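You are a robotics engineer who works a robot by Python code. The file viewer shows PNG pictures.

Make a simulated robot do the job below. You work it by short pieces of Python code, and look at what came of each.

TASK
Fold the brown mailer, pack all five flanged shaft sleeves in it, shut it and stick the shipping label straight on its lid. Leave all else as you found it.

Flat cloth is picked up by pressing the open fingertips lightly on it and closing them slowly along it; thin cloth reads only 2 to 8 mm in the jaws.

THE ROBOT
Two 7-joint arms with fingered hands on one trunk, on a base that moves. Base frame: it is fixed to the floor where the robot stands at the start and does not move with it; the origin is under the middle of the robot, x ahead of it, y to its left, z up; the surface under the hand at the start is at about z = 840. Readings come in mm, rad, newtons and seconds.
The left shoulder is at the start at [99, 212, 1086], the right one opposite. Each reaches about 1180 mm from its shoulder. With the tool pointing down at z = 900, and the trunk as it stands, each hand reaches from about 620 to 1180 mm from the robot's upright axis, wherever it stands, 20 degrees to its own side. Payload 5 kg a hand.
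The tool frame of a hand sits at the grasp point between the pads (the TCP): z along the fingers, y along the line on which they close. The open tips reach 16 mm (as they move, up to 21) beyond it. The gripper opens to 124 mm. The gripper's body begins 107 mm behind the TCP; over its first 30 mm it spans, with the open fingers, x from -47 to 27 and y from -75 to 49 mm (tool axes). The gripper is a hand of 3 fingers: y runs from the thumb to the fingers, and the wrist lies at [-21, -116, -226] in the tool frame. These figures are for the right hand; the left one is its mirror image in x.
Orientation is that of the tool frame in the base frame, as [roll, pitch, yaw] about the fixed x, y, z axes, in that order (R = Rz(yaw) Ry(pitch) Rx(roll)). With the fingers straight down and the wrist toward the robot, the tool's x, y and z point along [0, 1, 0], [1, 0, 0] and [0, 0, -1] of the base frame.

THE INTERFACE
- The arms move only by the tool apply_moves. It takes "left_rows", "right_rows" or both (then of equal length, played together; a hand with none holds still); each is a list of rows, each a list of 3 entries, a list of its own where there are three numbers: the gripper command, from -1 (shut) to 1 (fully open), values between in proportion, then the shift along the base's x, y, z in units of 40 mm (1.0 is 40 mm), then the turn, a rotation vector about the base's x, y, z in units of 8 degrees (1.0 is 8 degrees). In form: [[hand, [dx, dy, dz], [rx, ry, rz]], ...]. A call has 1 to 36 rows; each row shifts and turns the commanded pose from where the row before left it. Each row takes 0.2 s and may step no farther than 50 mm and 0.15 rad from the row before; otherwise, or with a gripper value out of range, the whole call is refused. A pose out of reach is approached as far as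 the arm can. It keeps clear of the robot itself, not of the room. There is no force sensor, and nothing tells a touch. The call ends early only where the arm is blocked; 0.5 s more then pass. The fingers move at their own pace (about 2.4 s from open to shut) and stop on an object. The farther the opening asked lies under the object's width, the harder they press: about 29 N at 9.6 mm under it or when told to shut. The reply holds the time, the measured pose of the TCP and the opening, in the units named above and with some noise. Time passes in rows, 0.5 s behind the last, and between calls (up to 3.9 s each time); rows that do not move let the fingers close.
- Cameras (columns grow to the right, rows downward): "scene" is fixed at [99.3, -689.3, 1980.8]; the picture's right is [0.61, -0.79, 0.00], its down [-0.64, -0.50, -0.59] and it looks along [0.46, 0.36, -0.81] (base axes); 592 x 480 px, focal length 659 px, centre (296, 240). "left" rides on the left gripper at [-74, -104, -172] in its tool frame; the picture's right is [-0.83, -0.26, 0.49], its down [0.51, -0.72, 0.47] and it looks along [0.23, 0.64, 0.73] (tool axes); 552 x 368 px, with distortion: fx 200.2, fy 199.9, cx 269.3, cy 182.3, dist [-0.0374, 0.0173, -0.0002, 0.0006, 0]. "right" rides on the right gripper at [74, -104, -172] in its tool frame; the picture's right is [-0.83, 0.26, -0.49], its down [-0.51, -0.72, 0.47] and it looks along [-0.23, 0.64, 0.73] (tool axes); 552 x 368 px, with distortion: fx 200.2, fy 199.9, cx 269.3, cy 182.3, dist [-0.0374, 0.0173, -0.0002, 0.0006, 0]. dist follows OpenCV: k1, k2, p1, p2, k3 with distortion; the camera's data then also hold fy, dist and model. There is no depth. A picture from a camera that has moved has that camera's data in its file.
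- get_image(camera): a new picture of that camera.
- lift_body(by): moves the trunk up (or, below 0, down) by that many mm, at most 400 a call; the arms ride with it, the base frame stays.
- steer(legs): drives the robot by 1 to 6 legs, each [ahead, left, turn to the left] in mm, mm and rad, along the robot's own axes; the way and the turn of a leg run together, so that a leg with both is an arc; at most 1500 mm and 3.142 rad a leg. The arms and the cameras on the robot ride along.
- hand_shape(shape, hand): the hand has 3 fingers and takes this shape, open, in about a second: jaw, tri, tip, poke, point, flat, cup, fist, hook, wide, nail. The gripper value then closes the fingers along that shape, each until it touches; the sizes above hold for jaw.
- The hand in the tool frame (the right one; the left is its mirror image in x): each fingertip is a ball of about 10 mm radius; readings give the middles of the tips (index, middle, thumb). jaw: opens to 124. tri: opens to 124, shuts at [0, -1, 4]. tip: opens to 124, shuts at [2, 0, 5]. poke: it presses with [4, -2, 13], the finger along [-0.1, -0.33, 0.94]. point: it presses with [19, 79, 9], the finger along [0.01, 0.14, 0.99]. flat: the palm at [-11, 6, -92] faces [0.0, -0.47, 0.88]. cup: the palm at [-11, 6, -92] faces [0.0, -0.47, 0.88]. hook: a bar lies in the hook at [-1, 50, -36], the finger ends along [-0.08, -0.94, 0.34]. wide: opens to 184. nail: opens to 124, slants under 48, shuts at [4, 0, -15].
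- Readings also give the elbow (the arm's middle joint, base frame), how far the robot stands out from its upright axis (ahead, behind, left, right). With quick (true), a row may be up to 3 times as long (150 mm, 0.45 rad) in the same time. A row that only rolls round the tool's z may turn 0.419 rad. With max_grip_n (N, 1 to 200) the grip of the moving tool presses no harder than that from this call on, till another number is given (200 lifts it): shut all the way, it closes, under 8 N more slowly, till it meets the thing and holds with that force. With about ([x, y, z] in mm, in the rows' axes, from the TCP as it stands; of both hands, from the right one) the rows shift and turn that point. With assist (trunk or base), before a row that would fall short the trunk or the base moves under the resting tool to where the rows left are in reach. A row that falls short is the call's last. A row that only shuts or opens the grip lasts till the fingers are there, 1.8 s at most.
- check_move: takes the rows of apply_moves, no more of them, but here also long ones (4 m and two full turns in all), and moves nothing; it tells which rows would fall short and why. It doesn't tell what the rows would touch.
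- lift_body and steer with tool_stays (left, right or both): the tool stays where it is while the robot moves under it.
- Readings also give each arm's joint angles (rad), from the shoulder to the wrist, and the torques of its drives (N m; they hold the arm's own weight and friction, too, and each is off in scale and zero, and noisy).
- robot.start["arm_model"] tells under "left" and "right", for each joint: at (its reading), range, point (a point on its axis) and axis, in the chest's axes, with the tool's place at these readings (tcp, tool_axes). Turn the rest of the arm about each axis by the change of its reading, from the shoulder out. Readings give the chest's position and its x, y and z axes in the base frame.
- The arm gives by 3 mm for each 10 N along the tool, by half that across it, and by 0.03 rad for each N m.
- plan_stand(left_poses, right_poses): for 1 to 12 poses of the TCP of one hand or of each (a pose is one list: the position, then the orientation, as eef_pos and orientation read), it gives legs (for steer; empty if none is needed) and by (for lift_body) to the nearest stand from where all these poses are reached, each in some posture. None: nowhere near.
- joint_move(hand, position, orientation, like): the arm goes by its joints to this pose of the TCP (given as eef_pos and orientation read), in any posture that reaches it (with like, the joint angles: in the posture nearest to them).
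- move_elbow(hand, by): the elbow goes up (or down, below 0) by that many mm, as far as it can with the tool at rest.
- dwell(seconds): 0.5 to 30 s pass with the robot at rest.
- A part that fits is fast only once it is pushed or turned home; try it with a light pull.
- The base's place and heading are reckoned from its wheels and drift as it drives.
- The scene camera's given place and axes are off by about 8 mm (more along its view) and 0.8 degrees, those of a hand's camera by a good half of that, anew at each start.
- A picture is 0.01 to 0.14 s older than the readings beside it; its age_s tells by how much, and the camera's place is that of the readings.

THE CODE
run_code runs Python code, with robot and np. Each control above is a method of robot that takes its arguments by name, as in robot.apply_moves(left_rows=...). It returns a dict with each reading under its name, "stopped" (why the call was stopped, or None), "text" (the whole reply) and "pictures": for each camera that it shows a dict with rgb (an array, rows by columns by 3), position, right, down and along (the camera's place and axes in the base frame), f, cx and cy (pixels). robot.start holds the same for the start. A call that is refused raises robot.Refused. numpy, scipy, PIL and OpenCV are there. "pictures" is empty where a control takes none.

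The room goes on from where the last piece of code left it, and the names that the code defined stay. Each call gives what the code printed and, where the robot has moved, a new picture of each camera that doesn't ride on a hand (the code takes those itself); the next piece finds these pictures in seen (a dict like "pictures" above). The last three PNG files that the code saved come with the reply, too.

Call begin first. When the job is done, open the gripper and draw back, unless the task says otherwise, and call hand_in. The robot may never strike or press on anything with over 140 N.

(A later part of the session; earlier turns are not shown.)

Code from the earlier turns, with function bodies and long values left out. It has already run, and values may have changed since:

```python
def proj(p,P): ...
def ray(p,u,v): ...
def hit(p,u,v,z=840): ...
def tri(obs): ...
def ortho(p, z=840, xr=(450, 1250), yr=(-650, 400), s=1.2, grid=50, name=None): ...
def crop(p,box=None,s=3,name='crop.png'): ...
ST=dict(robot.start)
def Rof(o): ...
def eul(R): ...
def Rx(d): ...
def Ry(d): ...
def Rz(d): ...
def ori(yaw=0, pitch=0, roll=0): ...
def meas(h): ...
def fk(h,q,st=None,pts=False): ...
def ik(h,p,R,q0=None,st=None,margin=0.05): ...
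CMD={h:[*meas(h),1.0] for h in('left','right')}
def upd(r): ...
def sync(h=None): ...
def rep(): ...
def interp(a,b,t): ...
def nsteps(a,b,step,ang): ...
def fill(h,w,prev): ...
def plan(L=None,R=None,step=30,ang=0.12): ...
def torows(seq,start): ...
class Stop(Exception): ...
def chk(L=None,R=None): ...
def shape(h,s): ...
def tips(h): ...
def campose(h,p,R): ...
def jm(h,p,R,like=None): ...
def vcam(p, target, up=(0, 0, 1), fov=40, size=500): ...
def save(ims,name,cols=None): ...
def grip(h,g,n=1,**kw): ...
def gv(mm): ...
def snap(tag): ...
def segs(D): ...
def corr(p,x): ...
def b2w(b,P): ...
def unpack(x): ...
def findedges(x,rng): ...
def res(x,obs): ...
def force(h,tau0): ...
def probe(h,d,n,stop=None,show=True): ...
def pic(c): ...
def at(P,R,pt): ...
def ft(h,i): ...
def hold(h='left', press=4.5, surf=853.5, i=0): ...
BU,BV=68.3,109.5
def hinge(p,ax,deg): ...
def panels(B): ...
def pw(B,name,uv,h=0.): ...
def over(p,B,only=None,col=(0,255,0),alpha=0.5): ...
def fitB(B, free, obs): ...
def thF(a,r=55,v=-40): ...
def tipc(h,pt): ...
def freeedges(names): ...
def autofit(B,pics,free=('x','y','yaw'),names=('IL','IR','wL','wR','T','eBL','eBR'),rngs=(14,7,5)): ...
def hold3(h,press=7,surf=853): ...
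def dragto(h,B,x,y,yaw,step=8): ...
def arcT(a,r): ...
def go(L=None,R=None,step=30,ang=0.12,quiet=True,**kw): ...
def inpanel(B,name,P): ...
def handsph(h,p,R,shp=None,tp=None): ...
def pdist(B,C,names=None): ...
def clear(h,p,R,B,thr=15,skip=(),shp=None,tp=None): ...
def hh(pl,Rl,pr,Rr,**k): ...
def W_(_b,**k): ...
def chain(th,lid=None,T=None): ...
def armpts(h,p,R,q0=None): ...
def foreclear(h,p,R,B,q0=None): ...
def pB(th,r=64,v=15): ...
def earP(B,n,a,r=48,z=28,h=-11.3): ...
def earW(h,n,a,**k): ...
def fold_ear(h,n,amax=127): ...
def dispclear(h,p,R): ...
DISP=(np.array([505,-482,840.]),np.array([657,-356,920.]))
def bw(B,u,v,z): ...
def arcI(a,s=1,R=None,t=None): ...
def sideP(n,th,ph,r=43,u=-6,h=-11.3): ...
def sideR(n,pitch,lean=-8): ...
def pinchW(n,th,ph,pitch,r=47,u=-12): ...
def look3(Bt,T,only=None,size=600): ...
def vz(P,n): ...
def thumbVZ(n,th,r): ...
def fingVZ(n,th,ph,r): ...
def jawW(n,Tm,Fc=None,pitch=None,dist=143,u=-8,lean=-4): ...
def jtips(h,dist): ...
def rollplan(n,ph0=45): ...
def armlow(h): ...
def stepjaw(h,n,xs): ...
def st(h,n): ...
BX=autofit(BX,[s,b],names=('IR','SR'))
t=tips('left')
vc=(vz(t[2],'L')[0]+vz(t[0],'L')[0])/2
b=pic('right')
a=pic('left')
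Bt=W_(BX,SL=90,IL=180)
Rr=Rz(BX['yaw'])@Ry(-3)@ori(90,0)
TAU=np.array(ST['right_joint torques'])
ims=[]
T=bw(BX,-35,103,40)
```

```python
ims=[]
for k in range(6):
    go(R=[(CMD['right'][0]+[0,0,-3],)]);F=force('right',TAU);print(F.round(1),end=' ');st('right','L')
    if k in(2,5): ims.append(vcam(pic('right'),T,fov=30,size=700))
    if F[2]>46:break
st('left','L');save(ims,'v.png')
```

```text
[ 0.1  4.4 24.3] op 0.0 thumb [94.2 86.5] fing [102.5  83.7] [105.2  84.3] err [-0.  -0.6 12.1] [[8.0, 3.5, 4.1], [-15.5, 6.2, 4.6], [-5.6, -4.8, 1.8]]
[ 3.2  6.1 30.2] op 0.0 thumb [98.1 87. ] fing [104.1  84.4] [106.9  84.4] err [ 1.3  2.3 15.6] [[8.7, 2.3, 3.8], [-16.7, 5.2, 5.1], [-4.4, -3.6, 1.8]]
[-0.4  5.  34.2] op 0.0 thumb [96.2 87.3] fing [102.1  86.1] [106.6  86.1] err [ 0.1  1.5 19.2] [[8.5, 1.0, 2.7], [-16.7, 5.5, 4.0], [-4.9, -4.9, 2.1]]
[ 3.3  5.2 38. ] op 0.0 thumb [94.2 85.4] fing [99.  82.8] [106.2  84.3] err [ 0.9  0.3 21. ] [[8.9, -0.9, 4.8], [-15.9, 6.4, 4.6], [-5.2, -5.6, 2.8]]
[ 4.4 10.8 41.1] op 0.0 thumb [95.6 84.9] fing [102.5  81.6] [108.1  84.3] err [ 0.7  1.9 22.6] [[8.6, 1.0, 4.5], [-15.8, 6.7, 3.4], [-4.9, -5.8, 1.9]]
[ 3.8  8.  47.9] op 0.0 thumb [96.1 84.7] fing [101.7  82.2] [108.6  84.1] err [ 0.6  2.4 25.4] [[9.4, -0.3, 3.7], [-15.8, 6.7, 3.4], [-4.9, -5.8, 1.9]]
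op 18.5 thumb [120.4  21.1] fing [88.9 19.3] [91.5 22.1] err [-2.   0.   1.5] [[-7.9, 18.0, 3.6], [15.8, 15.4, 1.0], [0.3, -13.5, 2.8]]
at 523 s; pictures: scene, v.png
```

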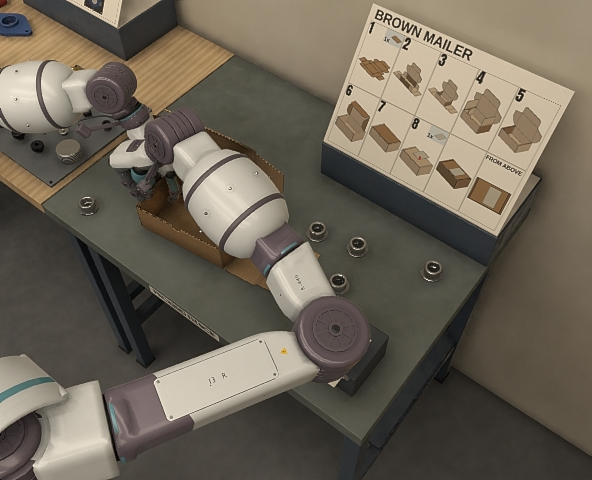

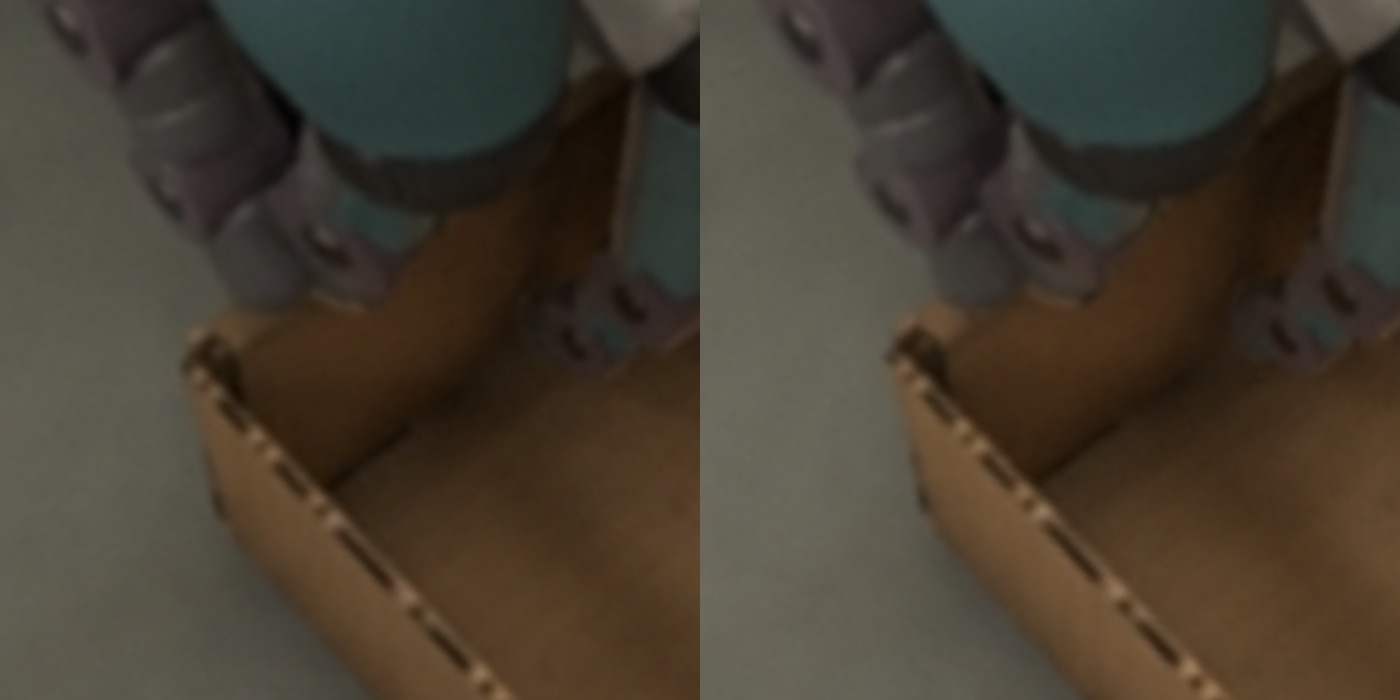

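```python
grip('left',gv(40),2)
ims=[vcam(pic('right'),T,fov=30,size=650)]
go(R=[(CMD['right'][0]+[0,0,40],)],step=4);st('right','L');st('left','L')
ims.append(vcam(pic('right'),T,fov=30,size=650));ims.append(vcam(pic('scene'),T,fov=8,size=650))
save(ims,'v.png')
```

```text
op 0.0 thumb [90.2 99.3] fing [96.7 97.2] [103.4  97.7] err [ 2.  -2.6  0.8] [[7.8, 0.0, 4.2], [-14.8, 6.6, 4.9], [-5.0, -6.6, 2.8]]
op 39.2 thumb [137.7  19.2] fing [76.8 15. ] [77.1 16.7] err [ 1.9  0.  -0.1] [[-8.5, 29.8, 5.9], [16.1, 29.6, 4.3], [0.7, -31.2, 3.7]]
at 528 s; pictures: scene, v.png
```

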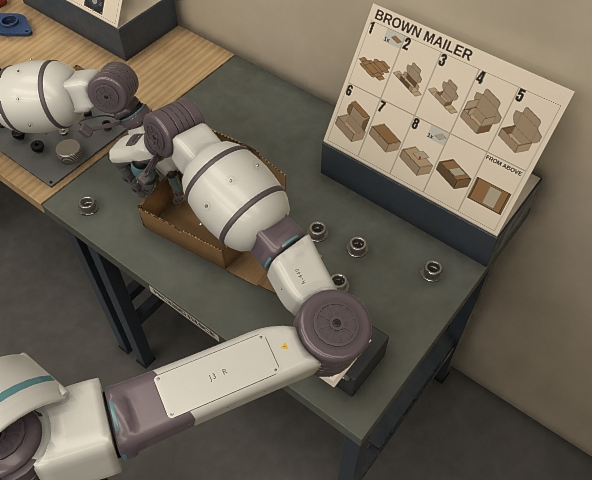

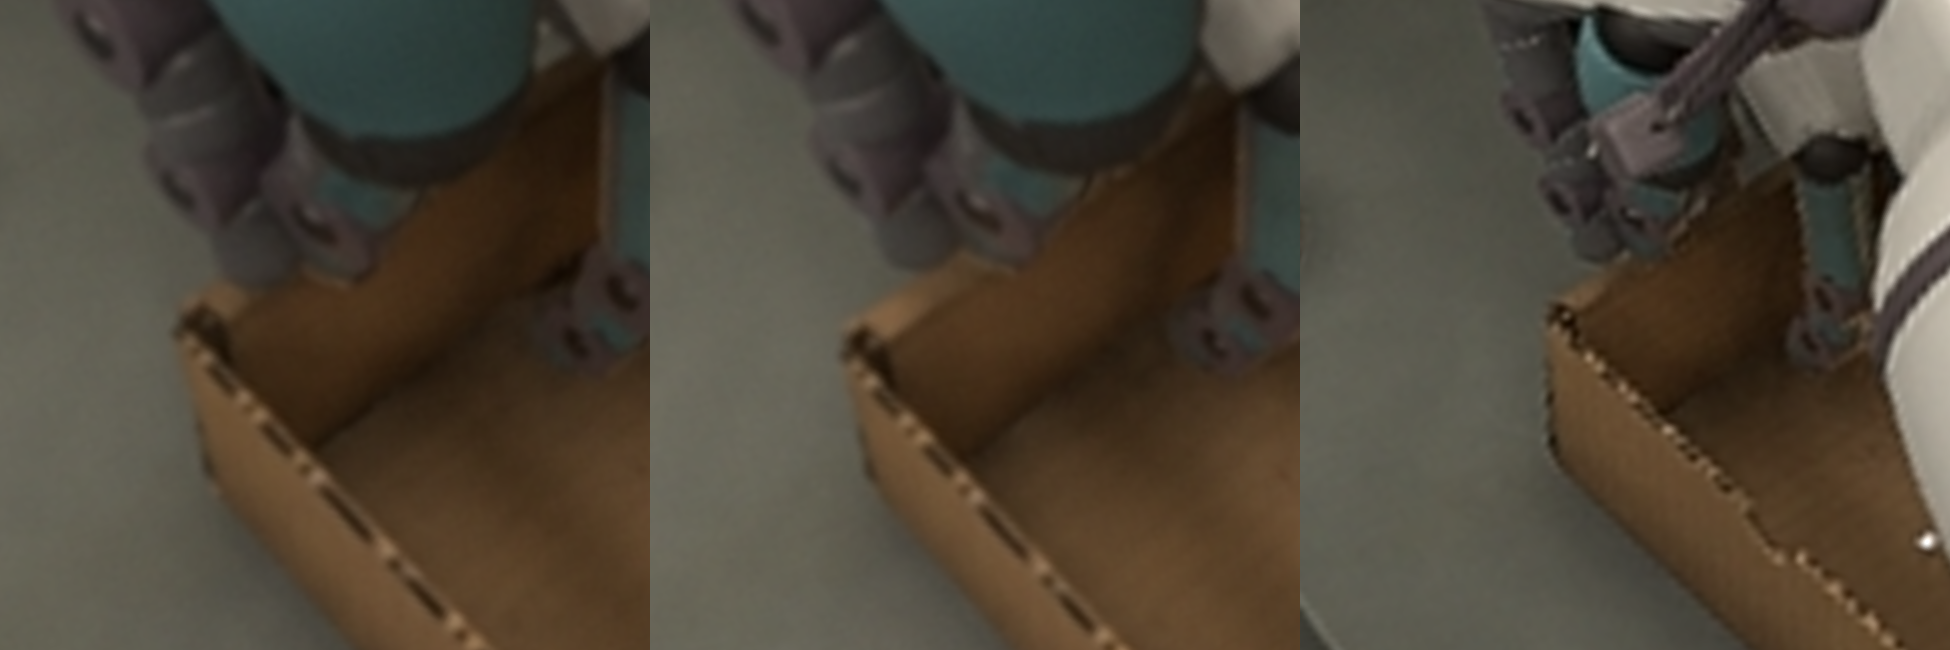

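```python
go(R=[(bw(BX,-55,80,140),),(bw(BX,-70,-120,160),ori(BX['yaw']+80,10))],step=25)
go(L=[(bw(BX,10,106,30),),(bw(BX,0,108,110),),(bw(BX,-30,200,140),ori(BX['yaw']-85,5))],step=20)
robot.dwell(seconds=3)
a=pic('left');b=pic('right');s=pic('scene')
BX=autofit(BX,[s,b,a],names=('IR','SR'))
BX=autofit(BX,[s,b,a],free=('B','lid'),names=('wL','wR'),rngs=(25,14,7))
save([vcam(b,bw(BX,0,80,40),fov=35,size=650),over(vcam(s,bw(BX,0,20,60),fov=20,size=650),BX),over(vcam(a,bw(BX,0,50,40),fov=65,size=650),BX)],'v.png')
```

```text
fit {'x': 666.1, 'y': -5.8, 'yaw': 6.9} n 40 med 0.29
fit {'B': 82.9, 'lid': 6.5} n 21 med 0.43
at 539 s; pictures: scene, v.png
```

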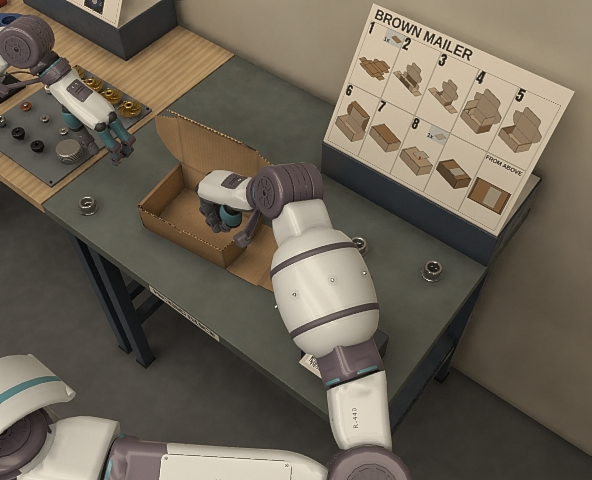

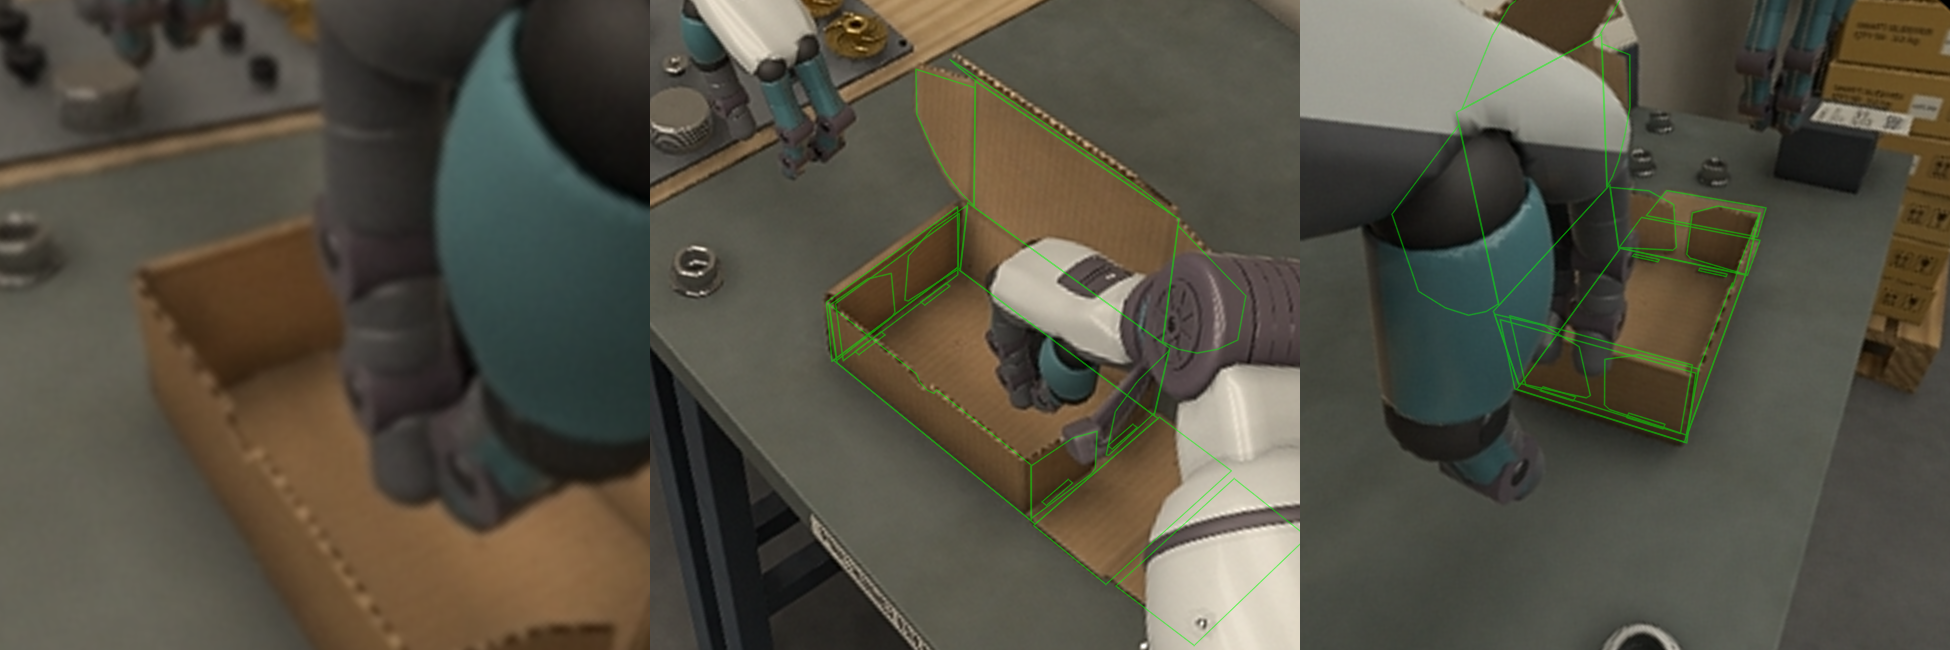

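```python
BX.update(B=88,lid=0)
def selfmotion(h,p,R,q0,n=14,dq=0.12):
    q,e,P=ik(h,p,R,q0,margin=0.02);out=[]
    if e>0.01:return out
    out.append((q,P))
    for sg in(1,-1):
        qq=q.copy();nv=None
        for i in range(n):
            pos,Rt,P,A=fk(h,qq,pts=True);J=np.vstack([np.cross(A,pos-P).T/300,A.T]);v=np.linalg.svd(J)[2][-1]
            v=v*(sg*np.sign(v[2]) if nv is None else np.sign(v@nv));nv=v
            q2,e,P=ik(h,p,R,qq+dq*v,margin=0.02)
            if e>0.01 or np.linalg.norm(q2-qq)<0.02:break
            qq=q2;out.append((qq,P))
    return sorted(out,key=lambda x:x[1][3][2])
def foreobs(P):
    w,el=P[5],P[3];ts=np.linspace(0,1,13);C=w+(el-w)*ts[:,None];r=np.interp(ts,[0,.15,.3,.5,.65,1],[58,50,72,72,55,65])
    d=(np.linalg.norm(C-np.clip(C,*DISP),axis=1)-r).min()
    tb=(np.linalg.norm(C-np.clip(C,[480,-545,700],[1140,900,841]),axis=1)-r).min()
    return round(d),round(tb)
BXs=dict(BX);q0=[1.7,0.8,-0.7,1.9,2.5,-1,-1.1]
for x,y,yaw in((690,110,0),(690,180,0),(760,180,0),(690,150,-20),(720,150,-30),(760,120,-30),(680,180,-30)):
    BX=W_(BXs,x=x,y=y,yaw=yaw);w=jawW('R',thumbVZ('R',91,58),pitch=54,dist=95)[0]
    sm=selfmotion('right',w[0],w[1],q0)
    print(x,y,yaw,[(int(P[3][2]),*foreobs(P),round(float(q[4]),1)) for q,P in sm[::3]+sm[-1:]])
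BX=BXs
```

```text
690 110 0 [(689, 54, -72, 1.6), (701, 12, -72, 1.8), (731, -30, -63, 1.9), (776, -63, -52, 2.1), (826, -72, -25, 2.3), (876, -63, 6, 2.5), (923, -40, 38, 2.6), (965, -19, 60, 2.8), (965, -19, 60, 2.8)]
690 180 0 [(690, 109, -72, 1.5), (700, 65, -72, 1.7), (730, 19, -63, 1.8), (773, -30, -54, 2.0), (823, -55, -36, 2.2), (872, -62, -9, 2.4), (918, -42, 25, 2.6), (960, -20, 58, 2.8), (968, -16, 62, 2.8)]
760 180 0 [(723, 108, -63, 1.5), (727, 82, -63, 1.6), (749, 28, -59, 1.8), (785, -28, -60, 2.0), (830, -58, -51, 2.2), (876, -59, -19, 2.4), (922, -48, 19, 2.6), (966, -13, 61, 2.8), (966, -13, 61, 2.8)]
690 150 -20 [(712, 12, -42, 1.4), (770, -17, -31, 1.5), (834, -33, -4, 1.5), (897, -36, 26, 1.6), (948, -21, 52, 1.7), (969, -14, 62, 2.0), (975, -11, 66, 2.2), (979, -10, 67, 2.5), (981, -9, 68, 2.7), (982, -9, 69, 2.8)]
720 150 -30 [(987, -2, 70, 2.8), (1013, 9, 79, 2.7), (1047, 22, 82, 2.5), (1089, 40, 82, 2.3), (1141, 62, 82, 2.2), (1201, 85, 82, 2.1), (1266, 111, 82, 2.1), (1285, 120, 82, 2.1)]
760 120 -30 [(985, -8, 70, 2.8), (1000, -2, 75, 2.6), (1020, 6, 81, 2.4), (1050, 18, 82, 2.2), (1092, 36, 82, 2.0), (1145, 54, 82, 2.0), (1207, 76, 82, 1.9), (1271, 102, 82, 1.9), (1271, 102, 82, 1.9)]
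680 180 -30 [(989, 6, 71, 2.8), (1029, 22, 82, 2.7), (1075, 42, 82, 2.5), (1127, 66, 82, 2.4), (1188, 93, 82, 2.3), (1253, 121, 82, 2.2), (1297, 140, 82, 2.2)]
at 539 s; pictures: none, as the robot has not moved
```

```python
qr=ST['right_joint angles']
for x,y,yaw in((750,130,-40),(760,130,-50),(780,80,-50),(780,150,-60)):
    BX=W_(BXs,x=x,y=y,yaw=yaw);print(x,y,yaw)
    q=qr
    for tag,w in(('nail',(bw(BX,0,-245,-5),sideR('R',5,0))),('pin0',pinchW('R',0,55,30)),('pin9',pinchW('R',90,43,-19)),('A0',jawW('R',thumbVZ('R',52,52),pitch=42)[0]),('B',jawW('R',thumbVZ('R',91,58),pitch=54,dist=95)[0])):
        sm=selfmotion('right',w[0],w[1],q,n=8)
        if not sm: print('   ',tag,'none');continue
        q=ik('right',w[0],w[1],q)[0]
        print('   ',tag,q.round(1),[(int(P[3][2]),*foreobs(P)) for qq,P in sm[::4]+sm[-1:]])
BX=BXs
```

```text
750 130 -40
    nail [ 1.9  1.  -1.3  2.3  1.1 -1.   0.5] [(841, -2, 39), (930, 20, 76), (1009, 50, 120), (1082, 78, 149), (1156, 103, 154), (1156, 103, 154)]
    pin0 [ 1.7  1.1 -1.2  2.5  0.6 -0.7  0.7] [(825, 37, 55), (909, 41, 81), (979, 52, 106), (1039, 65, 124), (1097, 79, 126), (1097, 79, 126)]
    pin9 [ 2.3  0.4 -1.4  1.8  1.4 -1.5  0.5] [(949, 15, 43), (1029, 47, 123), (1125, 140, 219), (1222, 237, 301), (1313, 325, 310), (1313, 325, 310)]
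    A0 [ 1.7  0.8 -1.2  2.3  0.4 -0.6  0.8] [(778, 9, -8), (859, -15, 20), (934, -4, 54), (1003, 23, 98), (1067, 53, 119), (1067, 53, 119)]
    B [ 1.5  0.8 -1.   2.3  0.2 -0.5  0.9] [(758, 17, -18), (820, -6, -3), (877, -19, 20), (932, -16, 45), (989, 2, 71), (989, 2, 71)]
760 130 -50
    nail [ 1.9  0.9 -1.3  2.4  0.9 -1.2  0.9] [(819, 16, 26), (912, 21, 45), (999, 50, 110), (1082, 86, 150), (1166, 120, 154), (1166, 120, 154)]
    pin0 none
    pin9 [ 2.2  0.4 -1.4  1.8  1.3 -1.6  0.7] [(967, 25, 61), (1044, 64, 138), (1140, 156, 235), (1237, 253, 306), (1306, 321, 310)]
    A0 [ 1.8  0.8 -1.3  2.3  0.2 -0.9  1.1] [(767, 38, -7), (853, 2, 5), (939, 6, 44), (1023, 42, 107), (1107, 81, 119), (1107, 81, 119)]
    B [ 1.6  0.8 -1.2  2.3 -0.1 -0.8  1.2] [(744, 49, -11), (815, 19, -1), (891, -2, 24), (968, 6, 63), (1048, 35, 82), (1048, 35, 82)]
780 80 -50
    nail [ 1.9  1.  -1.3  2.4  1.  -1.1  0.7] [(845, 13, 49), (933, 32, 87), (1010, 57, 124), (1080, 81, 150), (1153, 104, 154), (1153, 104, 154)]
    pin0 none
    pin9 [ 2.2  0.4 -1.4  1.8  1.4 -1.6  0.6] [(958, -8, 53), (1041, 56, 135), (1134, 150, 229), (1229, 244, 303), (1296, 306, 310)]
    A0 [ 1.7  0.9 -1.2  2.3  0.3 -0.8  1. ] [(779, 10, -2), (861, -11, 30), (939, 2, 65), (1013, 31, 103), (1084, 62, 119), (1084, 62, 119)]
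    B [ 1.5  0.9 -1.1  2.3 -0.1 -0.6  1.1] [(757, 22, -10), (823, 2, 4), (890, -10, 29), (956, -2, 58), (1023, 19, 82), (1023, 19, 82)]
780 150 -60
    nail [ 1.9  0.7 -1.4  2.4  0.8 -1.4  1.1] [(792, 22, -4), (888, -9, -8), (988, 14, 83), (1088, 99, 152), (1189, 150, 154), (1189, 150, 154)]
    pin0 none
    pin9 [ 2.2  0.3 -1.4  1.7  1.3 -1.7  0.8] [(986, 59, 81), (1065, 94, 159), (1161, 180, 255), (1256, 276, 310), (1301, 322, 310)]
    A0 [ 1.9  0.6 -1.4  2.3  0.  -1.2  1.3] [(774, 27, -15), (868, -20, -31), (968, -14, 62), (1070, 80, 119), (1174, 146, 119), (1174, 146, 119)]
    B [ 1.8  0.6 -1.4  2.3 -0.3 -1.1  1.4] [(753, 53, -21), (839, 2, -20), (933, -29, 28), (1031, 42, 82), (1133, 110, 82), (1133, 110, 82)]
at 539 s; pictures: none, as the robot has not moved
```

```python
go(R=[(bw(BX,-70,-220,190),ori(80,10))],L=[(bw(BX,-40,240,170),ori(-80,5))])
r=upd(robot.lift_body(by=200,tool_stays='both'));print(r['text']);sync()
```

```text
time_s: 546.9
left_eef_pos: [597.1, 227.4, 1013.1]
left_orientation: [3.048, 0.002, 0.177]
left_opening: 39.2
left_shape: jaw
left_fingertips: [[-8.5, 29.8, 5.9], [16.1, 29.6, 4.3], [0.7, -31.2, 3.7]]
left_joint angles: [1.574, 1.203, -1.236, 1.993, 1.918, -1.019, -0.764]
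left_joint torques: [27.47, 7.83, 11.95, 3.23, 0.86, 0.95, 0.42]
left_elbow: [254.5, 645.2, 1221.3]
right_eef_pos: [626.2, -235.2, 1035.8]
right_orientation: [2.967, 0.0, 2.968]
right_opening: 0.0
right_shape: jaw
right_fingertips: [[8.2, 3.1, 3.7], [-14.9, 7.7, 4.5], [-4.3, -5.3, 3.0]]
right_joint angles: [1.592, 1.194, -1.223, 1.911, 2.035, -1.016, -0.867]
right_joint torques: [29.11, 7.77, 18.57, 2.59, 1.08, 0.47, -0.25]
right_elbow: [259.2, -644.2, 1223.1]
trunk travel left (down, up): [-479.0, 84.0]
robot x, y, heading: [-2.5, -1.3, -0.004]
stands out: [683.0, 260.0, 733.0, 731.0]
chest position: [40.7, -1.3, 1293.4]
chest axes: [[0.9228, 0.0, -0.3852], [0.0, 1.0, 0.0], [0.3852, 0.0, 0.9228]]
at 547 s; pictures: scene
```

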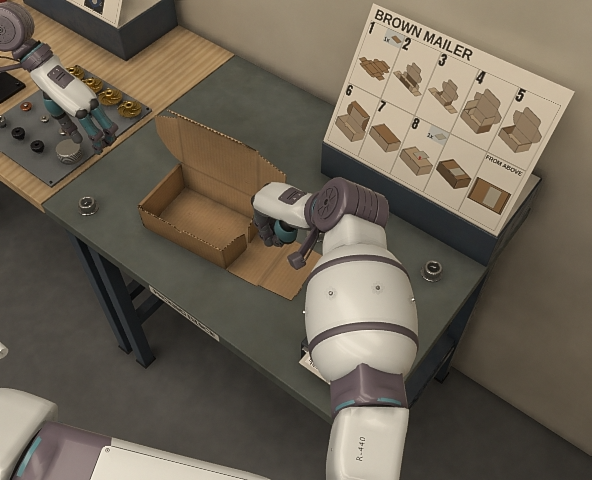

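```python
qr=ST['right_joint angles'];BXs=dict(BX)
for x,y,yaw in((690,120,0),(700,120,-12),(700,120,-25)):
    BX=W_(BXs,x=x,y=y,yaw=yaw);print(x,y,yaw)
    q=qr
    for tag,w in(('nail',(bw(BX,0,-245,-5),sideR('R',5,0))),('pin0',pinchW('R',0,55,30)),('pin9',pinchW('R',90,43,-19)),('A0',jawW('R',thumbVZ('R',52,52),pitch=42)[0]),('B',jawW('R',thumbVZ('R',91,58),pitch=54,dist=95)[0])):
        sm=selfmotion('right',w[0],w[1],q,n=8)
        if not sm: print('   ',tag,'none');continue
        q,e,P=ik('right',w[0],w[1],q)
        print('   ',tag,q.round(1),int(P[3][2]),[(int(P[3][2]),*foreobs(P)) for qq,P in sm[::4]+sm[-1:]])
BX=BXs
s=pic('scene');b=pic('right')
save([over(vcam(s,bw(BX,0,-30,60),fov=22,size=900),BX),vcam(b,bw(BX,0,60,40),fov=40,size=900)],'v.png')
```

```text
690 120 0
    nail [ 1.5  0.8 -1.4  1.6  1.9 -1.  -1. ] 1127 [(991, 30, 109), (1060, 63, 142), (1127, 86, 154), (1191, 105, 154), (1250, 114, 154), (1250, 114, 154)]
    pin0 [ 1.3  0.9 -1.1  1.6  2.3 -0.9 -1.5] 1081 [(953, 2, 76), (1018, 30, 109), (1081, 52, 126), (1137, 59, 126), (1189, 59, 126), (1189, 59, 126)]
    pin9 [ 1.9  0.5 -1.6  1.7  1.4 -1.2 -0.3] 1247 [(1065, 88, 161), (1153, 170, 248), (1247, 261, 309), (1340, 321, 310), (1426, 366, 310), (1426, 366, 310)]
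    A0 [ 1.2  0.7 -1.1  1.6  2.4 -0.8 -1.5] 1041 [(921, -5, 57), (980, 9, 86), (1041, 38, 113), (1099, 59, 119), (1139, 72, 119)]
    B [ 1.1  0.7 -0.9  1.6  2.5 -0.9 -1.7] 1001 [(895, -10, 25), (945, -22, 50), (1001, -1, 75), (1056, 22, 82), (1064, 24, 82)]
700 120 -12
    nail [ 1.5  0.9 -1.4  1.8  1.7 -0.8 -0.7] 1138 [(998, 39, 113), (1071, 67, 146), (1138, 89, 154), (1202, 107, 154), (1263, 108, 154), (1263, 108, 154)]
    pin0 [ 1.2  1.  -1.2  1.9  2.1 -0.5 -1.3] 1097 [(968, 19, 92), (1038, 39, 116), (1097, 58, 126), (1146, 62, 126), (1187, 62, 126), (1187, 62, 126)]
    pin9 [ 1.9  0.5 -1.6  1.8  1.4 -1.2 -0.1] 1246 [(1062, 85, 157), (1151, 168, 246), (1246, 261, 309), (1342, 324, 310), (1431, 371, 310), (1431, 371, 310)]
    A0 [ 1.2  0.8 -1.1  1.8  2.2 -0.5 -1.3] 1040 [(916, 7, 58), (980, 15, 87), (1040, 36, 112), (1089, 55, 119), (1130, 68, 119), (1130, 68, 119)]
    B [ 1.   0.7 -0.9  1.7  2.4 -0.6 -1.6] 981 [(876, 6, 25), (927, -13, 45), (981, -6, 68), (1030, 10, 82), (1048, 17, 82)]
700 120 -25
    nail [ 1.5  1.  -1.5  2.   1.3 -0.7 -0.1] 1147 [(1009, 56, 126), (1081, 75, 150), (1147, 94, 154), (1210, 111, 154), (1276, 122, 154), (1276, 122, 154)]
    pin0 [ 1.4  1.1 -1.5  2.1  1.2 -0.2 -0.3] 1141 [(1027, 63, 125), (1090, 72, 126), (1141, 77, 126), (1172, 80, 126), (1186, 81, 126), (1186, 81, 126)]
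    pin9 [ 1.6  0.4 -1.3  1.8  1.1 -1.4  0.2] 1151 [(983, 57, 88), (1060, 83, 155), (1151, 167, 246), (1248, 263, 310), (1347, 331, 310), (1347, 331, 310)]
    A0 [ 1.4  0.9 -1.5  2.   1.4 -0.  -0.3] 1115 [(1010, 42, 103), (1081, 58, 119), (1115, 67, 119), (1117, 68, 119), (1117, 68, 119), (1117, 68, 119)]
    B [ 1.6  0.9 -1.8  1.9  1.3  0.4 -0.2] 1165 [(1079, 33, 82), (1114, 42, 82), (1165, 58, 82), (1229, 80, 82), (1300, 102, 82), (1300, 102, 82)]
at 549 s; pictures: v.png
```

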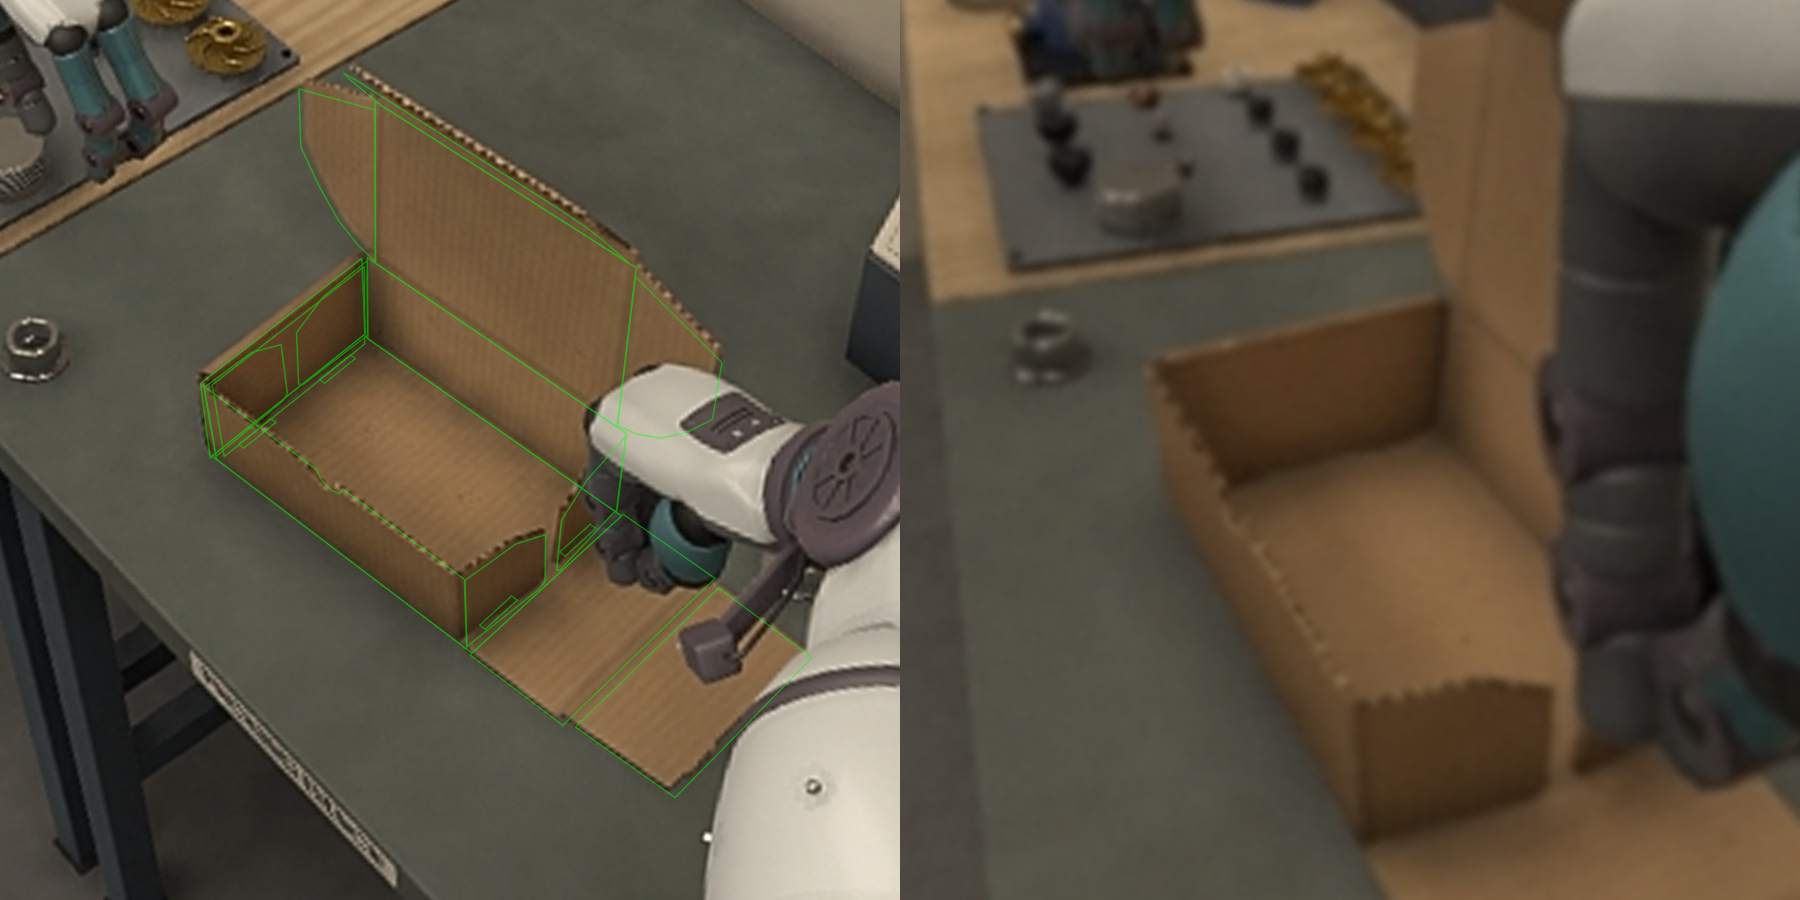

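```python
BX.update(y=-2.8,x=666.5)
r=upd(robot.lift_body(by=60,tool_stays='both'));print(r['stopped'],ST['chest position']);sync()
go(R=[([640,-330,1060],ori(75,5))])
s=pic('scene');a=pic('left');b=pic('right');BX=autofit(BX,[s,b,a],names=('IR','SR'))
Rl=ori(BX['yaw'],5)
P=pw(BX,'F',(-BU-48,-35))
chk(L=[(P+[0,120,90],ori(-30,5)),(P+[0,0,80],Rl),(P,Rl),(P+[15,120,0],ori(0,5))])
go(L=[(P+[0,120,90],ori(-30,5),gv(40)),(P+[0,0,80],Rl)])
go(L=[(P+[0,0,3],Rl)],step=15,quiet=False)
a=pic('left');s=pic('scene')
save([over(vcam(a,P,fov=70,size=700),BX),over(vcam(s,P,fov=16,size=700),BX)],'v.png')
```

```text
None [6.5, 0.4, 1359.1]
fit {'x': 666.7, 'y': 0.0, 'yaw': 6.9} n 80 med 0.26
every row is in reach
left fingertips at the last pose, as now bent (base frame): [[647.0, 69.0, 889.0], [646.0, 93.0, 890.0], [586.0, 77.0, 885.0]]
L [601.8 -42.7 893.5] err [ 0.4  0.5 -0.5] ang [ 0.2  0.2 -0.3] open 39.2 q [ 1.16  0.47 -1.44  1.98  0.26 -1.62  1.52]
R [ 639.8 -329.7 1061. ] err [-0.2  0.3  1. ] ang [0.3 0.1 0. ] open 0.0 q [ 1.44  1.2  -1.3   1.71  2.04 -1.06 -0.98]
at 561 s; pictures: scene, v.png
```

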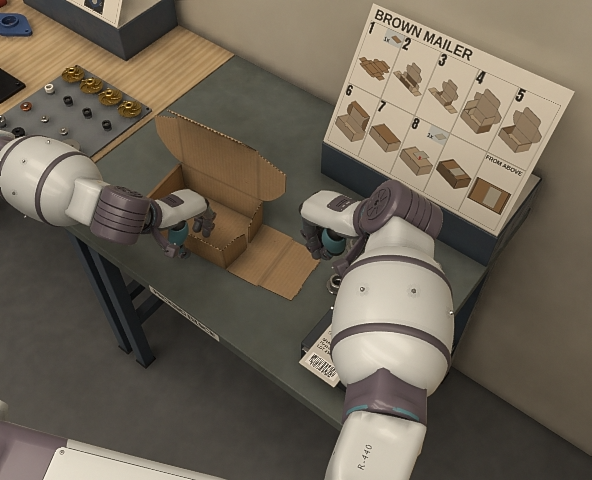

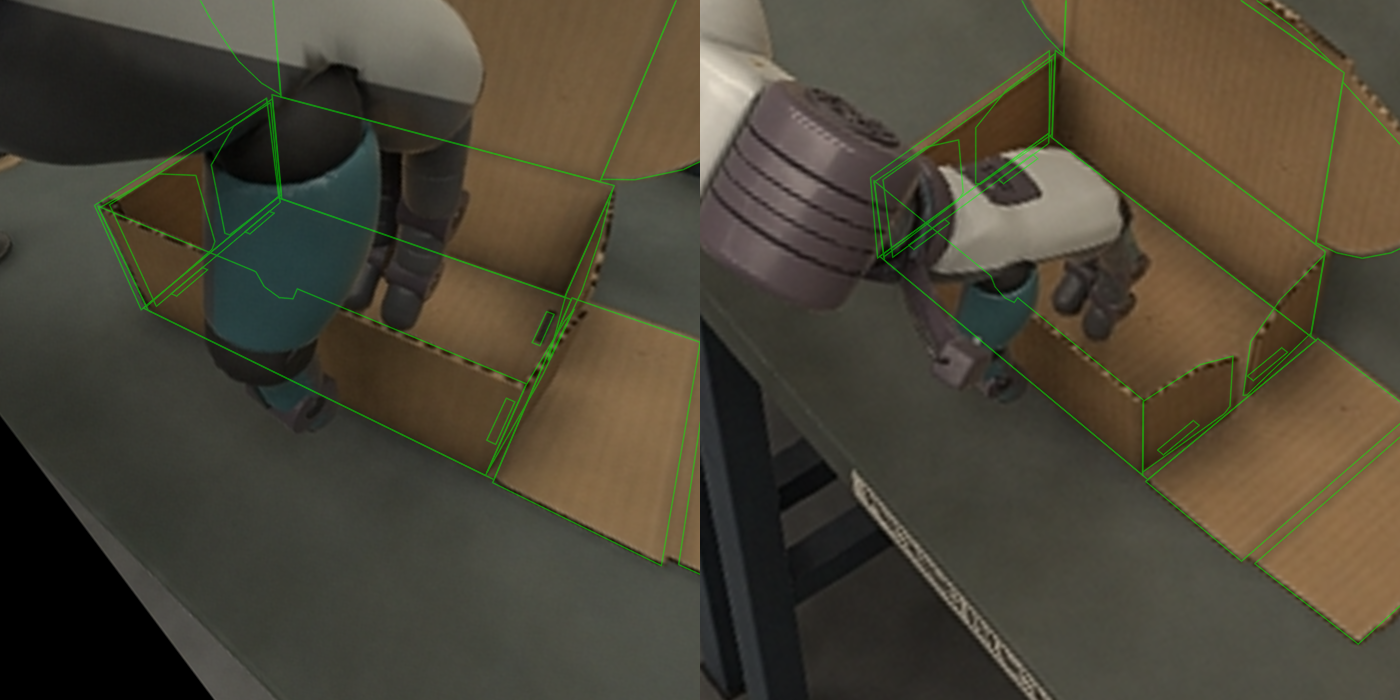

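```python
grip('left',-1,3,max_grip_n=200)
BX=dragto('left',BX,692,120,0,step=10)
grip('left',gv(40),2)
go(L=[(CMD['left'][0]+[0,0,70],),(bw(BX,-40,60,130),ori(-25,0))],step=20)
s=pic('scene');a=pic('left');b=pic('right');BX=autofit(BX,[s,b,a],names=('IR','SR'),rngs=(25,14,7,5))
BX=autofit(BX,[s,b,a],free=('B',),names=('wL','wR'),rngs=(14,7))
save([over(vcam(a,bw(BX,0,-80,30),fov=70,size=800),BX),over(vcam(s,bw(BX,0,-50,60),fov=22,size=800),BX)],'v.png')
```

```text
fit {'x': 696.8, 'y': 110.4, 'yaw': -6.2} n 122 med 0.36
fit {'B': 85.4} n 40 med 0.46
at 574 s; pictures: scene, v.png
```

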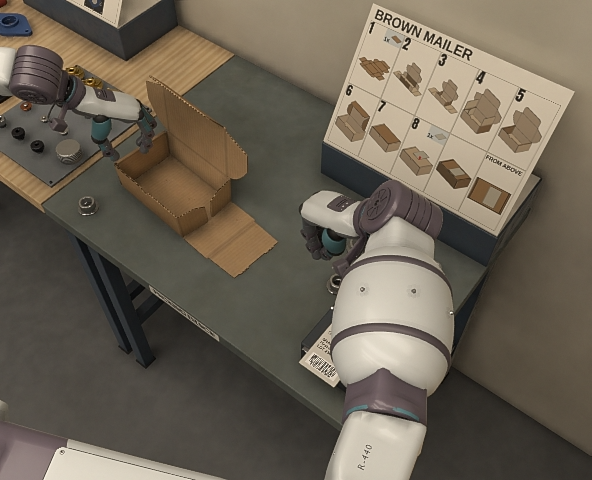

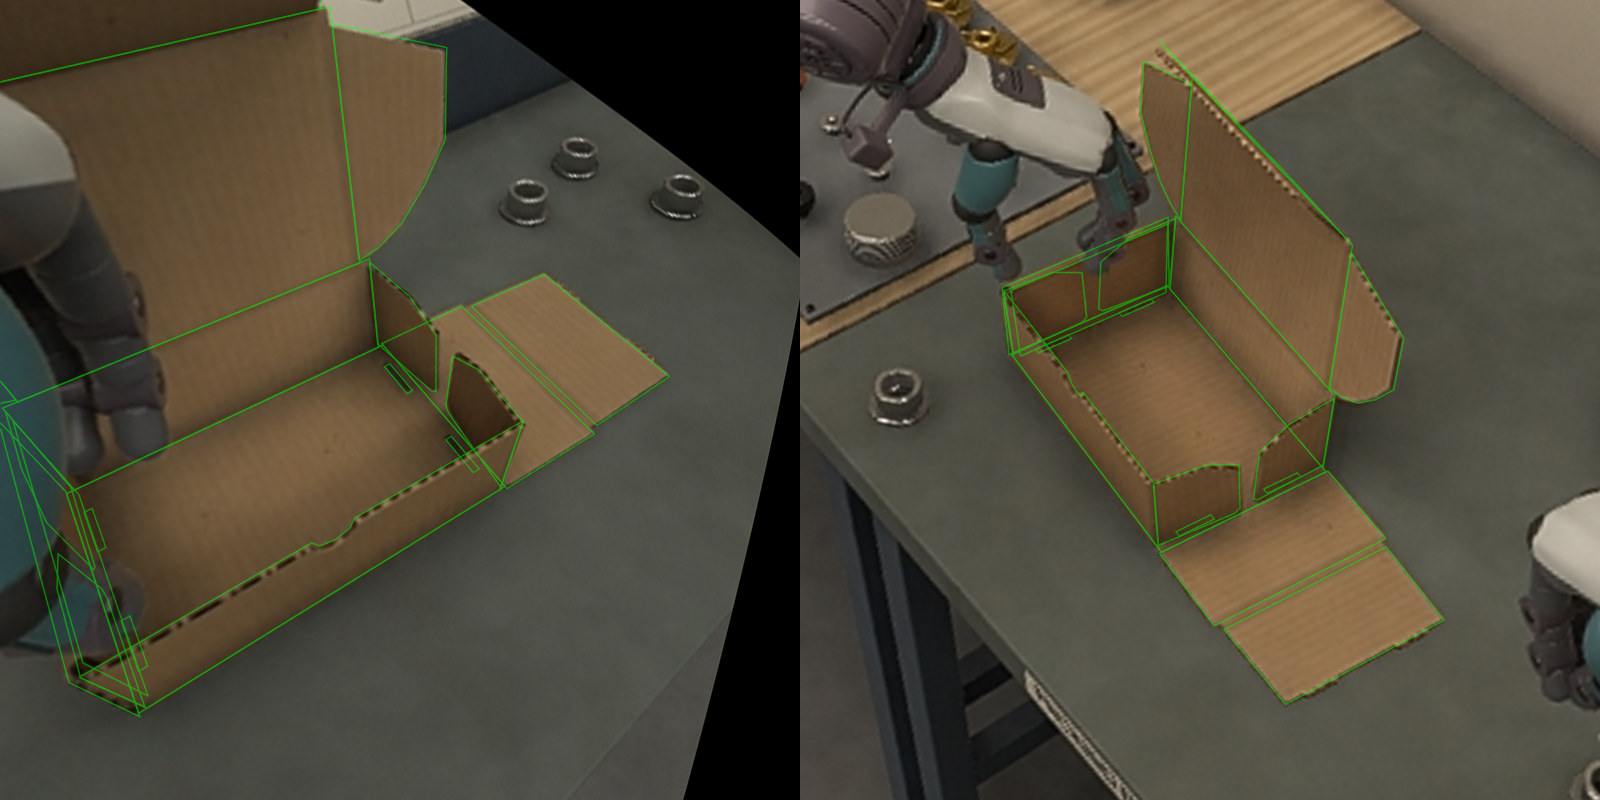

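```python
grip('left',gv(30),2)
for yw in(-25,-40,-55):
    Rl=ori(BX['yaw']+yw,0);print(yw,clear('left',bw(BX,-2,48,14),Rl,BX,14,('t0','t1','t2','f0x')))
Rl=ori(BX['yaw']-40,0)
go(L=[(bw(BX,-8,48,110),Rl),(bw(BX,-2,46,70),Rl),(bw(BX,-2,46,32),Rl)],step=20)
THl=hold3('left',16)
Rr=ori(BX['yaw']+90,5)
go(R=[(bw(BX,0,-270,130),Rr),(bw(BX,0,-245,80),Rr)])
shape('right','nail');grip('right',gv(44),3);tt=ft('right',2);print(ST['right_fingertips'])
a=pic('left');s=pic('scene');b=pic('right');BX=autofit(BX,[a,s,b],names=('SR','IR'))
go(R=[(at(pw(BX,'IR',(0,-274),25),Rr,tt),Rr),(at(pw(BX,'IR',(0,-274),13),Rr,tt),Rr)],step=15)
TAU=np.array(ST['right_joint torques'])
probe('right',(0,0,-1.5),9,stop=lambda p,F,t:F[2]>5)
T=pw(BX,'IR',(0,-250));print(armlow('right'))
save([over(vcam(pic('right'),T,fov=60,size=700),BX),over(vcam(pic('left'),bw(BX,0,-150,30),fov=60,size=700),BX)],'v.png')
```

```text
-25 ['f0-bot:11', 'f1-bot:11', 'th-F:12', 'f1-B:13']
-40 ['f0-bot:11', 'f1-bot:11', 'th-eFL:13', 'th-IL:11']
-55 ['f0-bot:11', 'f1-bot:11', 'th-eFL:7', 'th-SL:9', 'th-IL:4']
hold F [-3.2  1.9 23.3] [[712.1, 132.9, 854.2], [728.0, 149.4, 853.8], [682.5, 175.3, 855.8]]
right nail 109.5 [[0.9, 69.4, 5.0], [-13.2, -5.0, -55.1], [-0.3, -68.4, 3.3]]
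[[3.0, 32.9, -14.8], [-12.7, -3.1, -57.1], [3.0, -33.0, -17.2]]
fit {'x': 695.4, 'y': 110.2, 'yaw': -5.9} n 87 med 0.23
cmd [ 673.9 -128.5  840.2] err [0.9 1.3 0.1] F [-0.7 -0.6 -0.3] tip [675.2 -95.6 858. ] [ 668.1 -161.1  854.5] [3.0, 32.9, -14.8]
cmd [ 673.9 -128.5  838.7] err [-0.2  1.3 -1. ] F [-1.8 -0.1  1.2] tip [674.1 -95.6 855.4] [ 667.  -161.1  851.9] [3.0, 32.9, -14.8]
cmd [ 673.9 -128.5  837.2] err [ 1.   0.8 -1.1] F [-0.8  0.  -0.2] tip [675.3 -96.1 853.8] [ 668.2 -161.6  850.3] [3.0, 32.9, -14.8]
cmd [ 673.9 -128.5  835.7] err [1.5 1.1 0.2] F [-1.2 -0.6  2.5] tip [675.9 -95.8 853.5] [ 668.7 -161.2  850.2] [3.0, 32.9, -14.8]
cmd [ 673.9 -128.5  834.2] err [1.4 0.7 1.4] F [-1.9 -0.2  5.4] tip [675.7 -96.2 853.2] [ 668.6 -161.7  849.9] [3.0, 32.9, -14.8]
low 993 at [ 682. -264.] elbow [ 342. -520. 1176.] disp 100
at 594 s; pictures: scene, v.png
```

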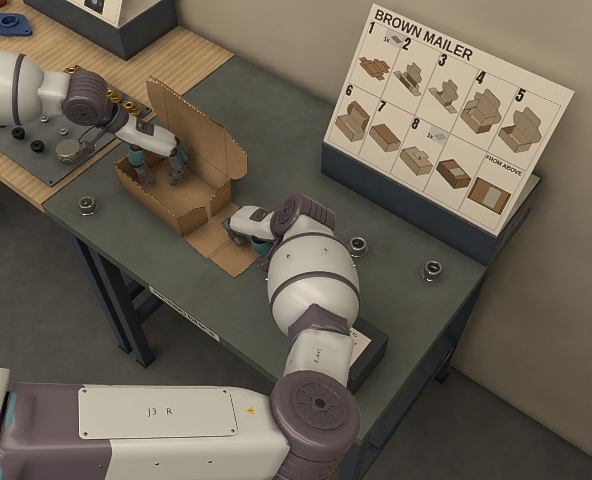

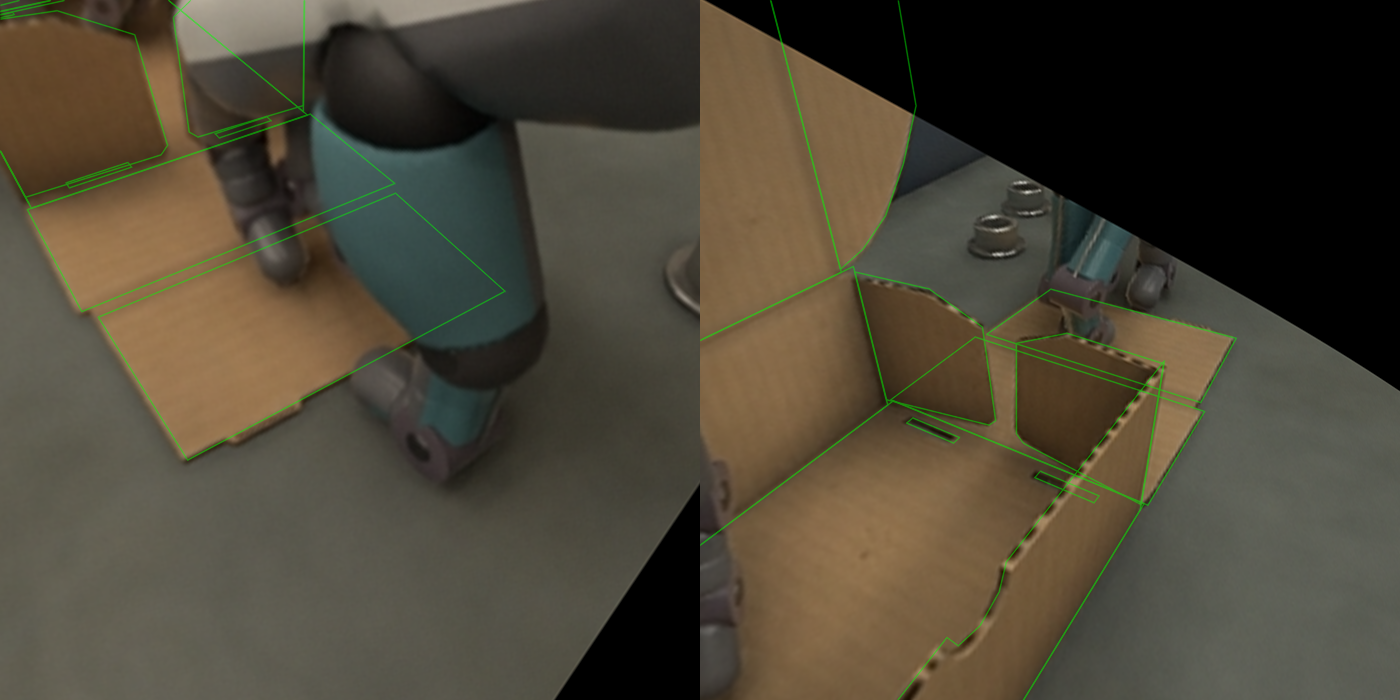

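```python
go(L=[(CMD['left'][0]+[0,0,-3],)],step=2)
ey=Rz(BX['yaw'])@[0,1,0]
go(R=[(CMD['right'][0]+ey*5+[0,0,-0.7],)],step=2.5)
probe('right',ey*2,10,stop=lambda p,F,t:F[1]<-12)
a=pic('left');s=pic('scene');b=pic('right');BX=autofit(BX,[a,s,b],names=('SR','IR'))
print(inpanel(BX,'IR',tips('right')[2]),inpanel(BX,'IR',tipc('right',tt)))
ims=[]
for grp in([0,4,9,16,24,32,40,48],[56,64,72,79]):
    go(R=[arcI(x,-1,Rr,tt) for x in grp])
    print(grp,force('right',TAU).round(1),inpanel(BX,'bot',tips('right')[2]).round(1),(meas('right')[0]-CMD['right'][0]).round(1))
    ims.append(over(vcam(pic('right'),bw(BX,0,-200,30),fov=70,size=650),W_(BX,IR=grp[-1]),['IR','SR']))
save(ims,'v.png')
```

```text
cmd [ 674.6 -121.5  833.5] err [-0.2 -1.3  3.3] F [-1.  -0.6  1.2] tip [674.8 -91.1 854.2] [ 668.3 -157.5  850. ] [3.0, 32.9, -14.8]
cmd [ 674.9 -119.5  833.5] err [ 1.6 -1.2  4.2] F [-2.3 -4.2  1.4] tip [676.9 -89.  855.1] [ 670.1 -154.4  851.2] [3.0, 32.9, -14.8]
cmd [ 675.1 -117.6  833.5] err [ 1.6 -2.7  4.4] F [-0.6 -7.2  0.7] tip [677.2 -88.6 855.3] [ 670.3 -154.   851.4] [3.0, 32.9, -14.8]
cmd [ 675.3 -115.6  833.5] err [ 1.7 -4.7  4.2] F [-1.4 -9.2  0.2] tip [677.5 -88.6 855.1] [ 670.6 -154.   851.3] [3.0, 32.9, -14.8]
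cmd [ 675.5 -113.6  833.5] err [ 0.5 -6.5  4.3] F [ -1.6 -13.2   0.7] tip [676.6 -88.4 855.2] [ 669.6 -153.8  851.4] [3.0, 32.9, -14.8]
fit {'x': 696.0, 'y': 110.2, 'yaw': -6.0} n 69 med 0.54
[   1.3   -265.326    8.354] [  -0.145 -259.062    4.8  ]
[0, 4, 9, 16, 24, 32, 40, 48] [-2.3 -1.6  0.4] [   2.4 -236.5   56.1] [ 1.7 -1.1 -0.1]
[56, 64, 72, 79] [-3.  -2.7  1.3] [   0.2 -203.6   74. ] [-0.5  0.1  1.2]
at 602 s; pictures: scene, v.png
```

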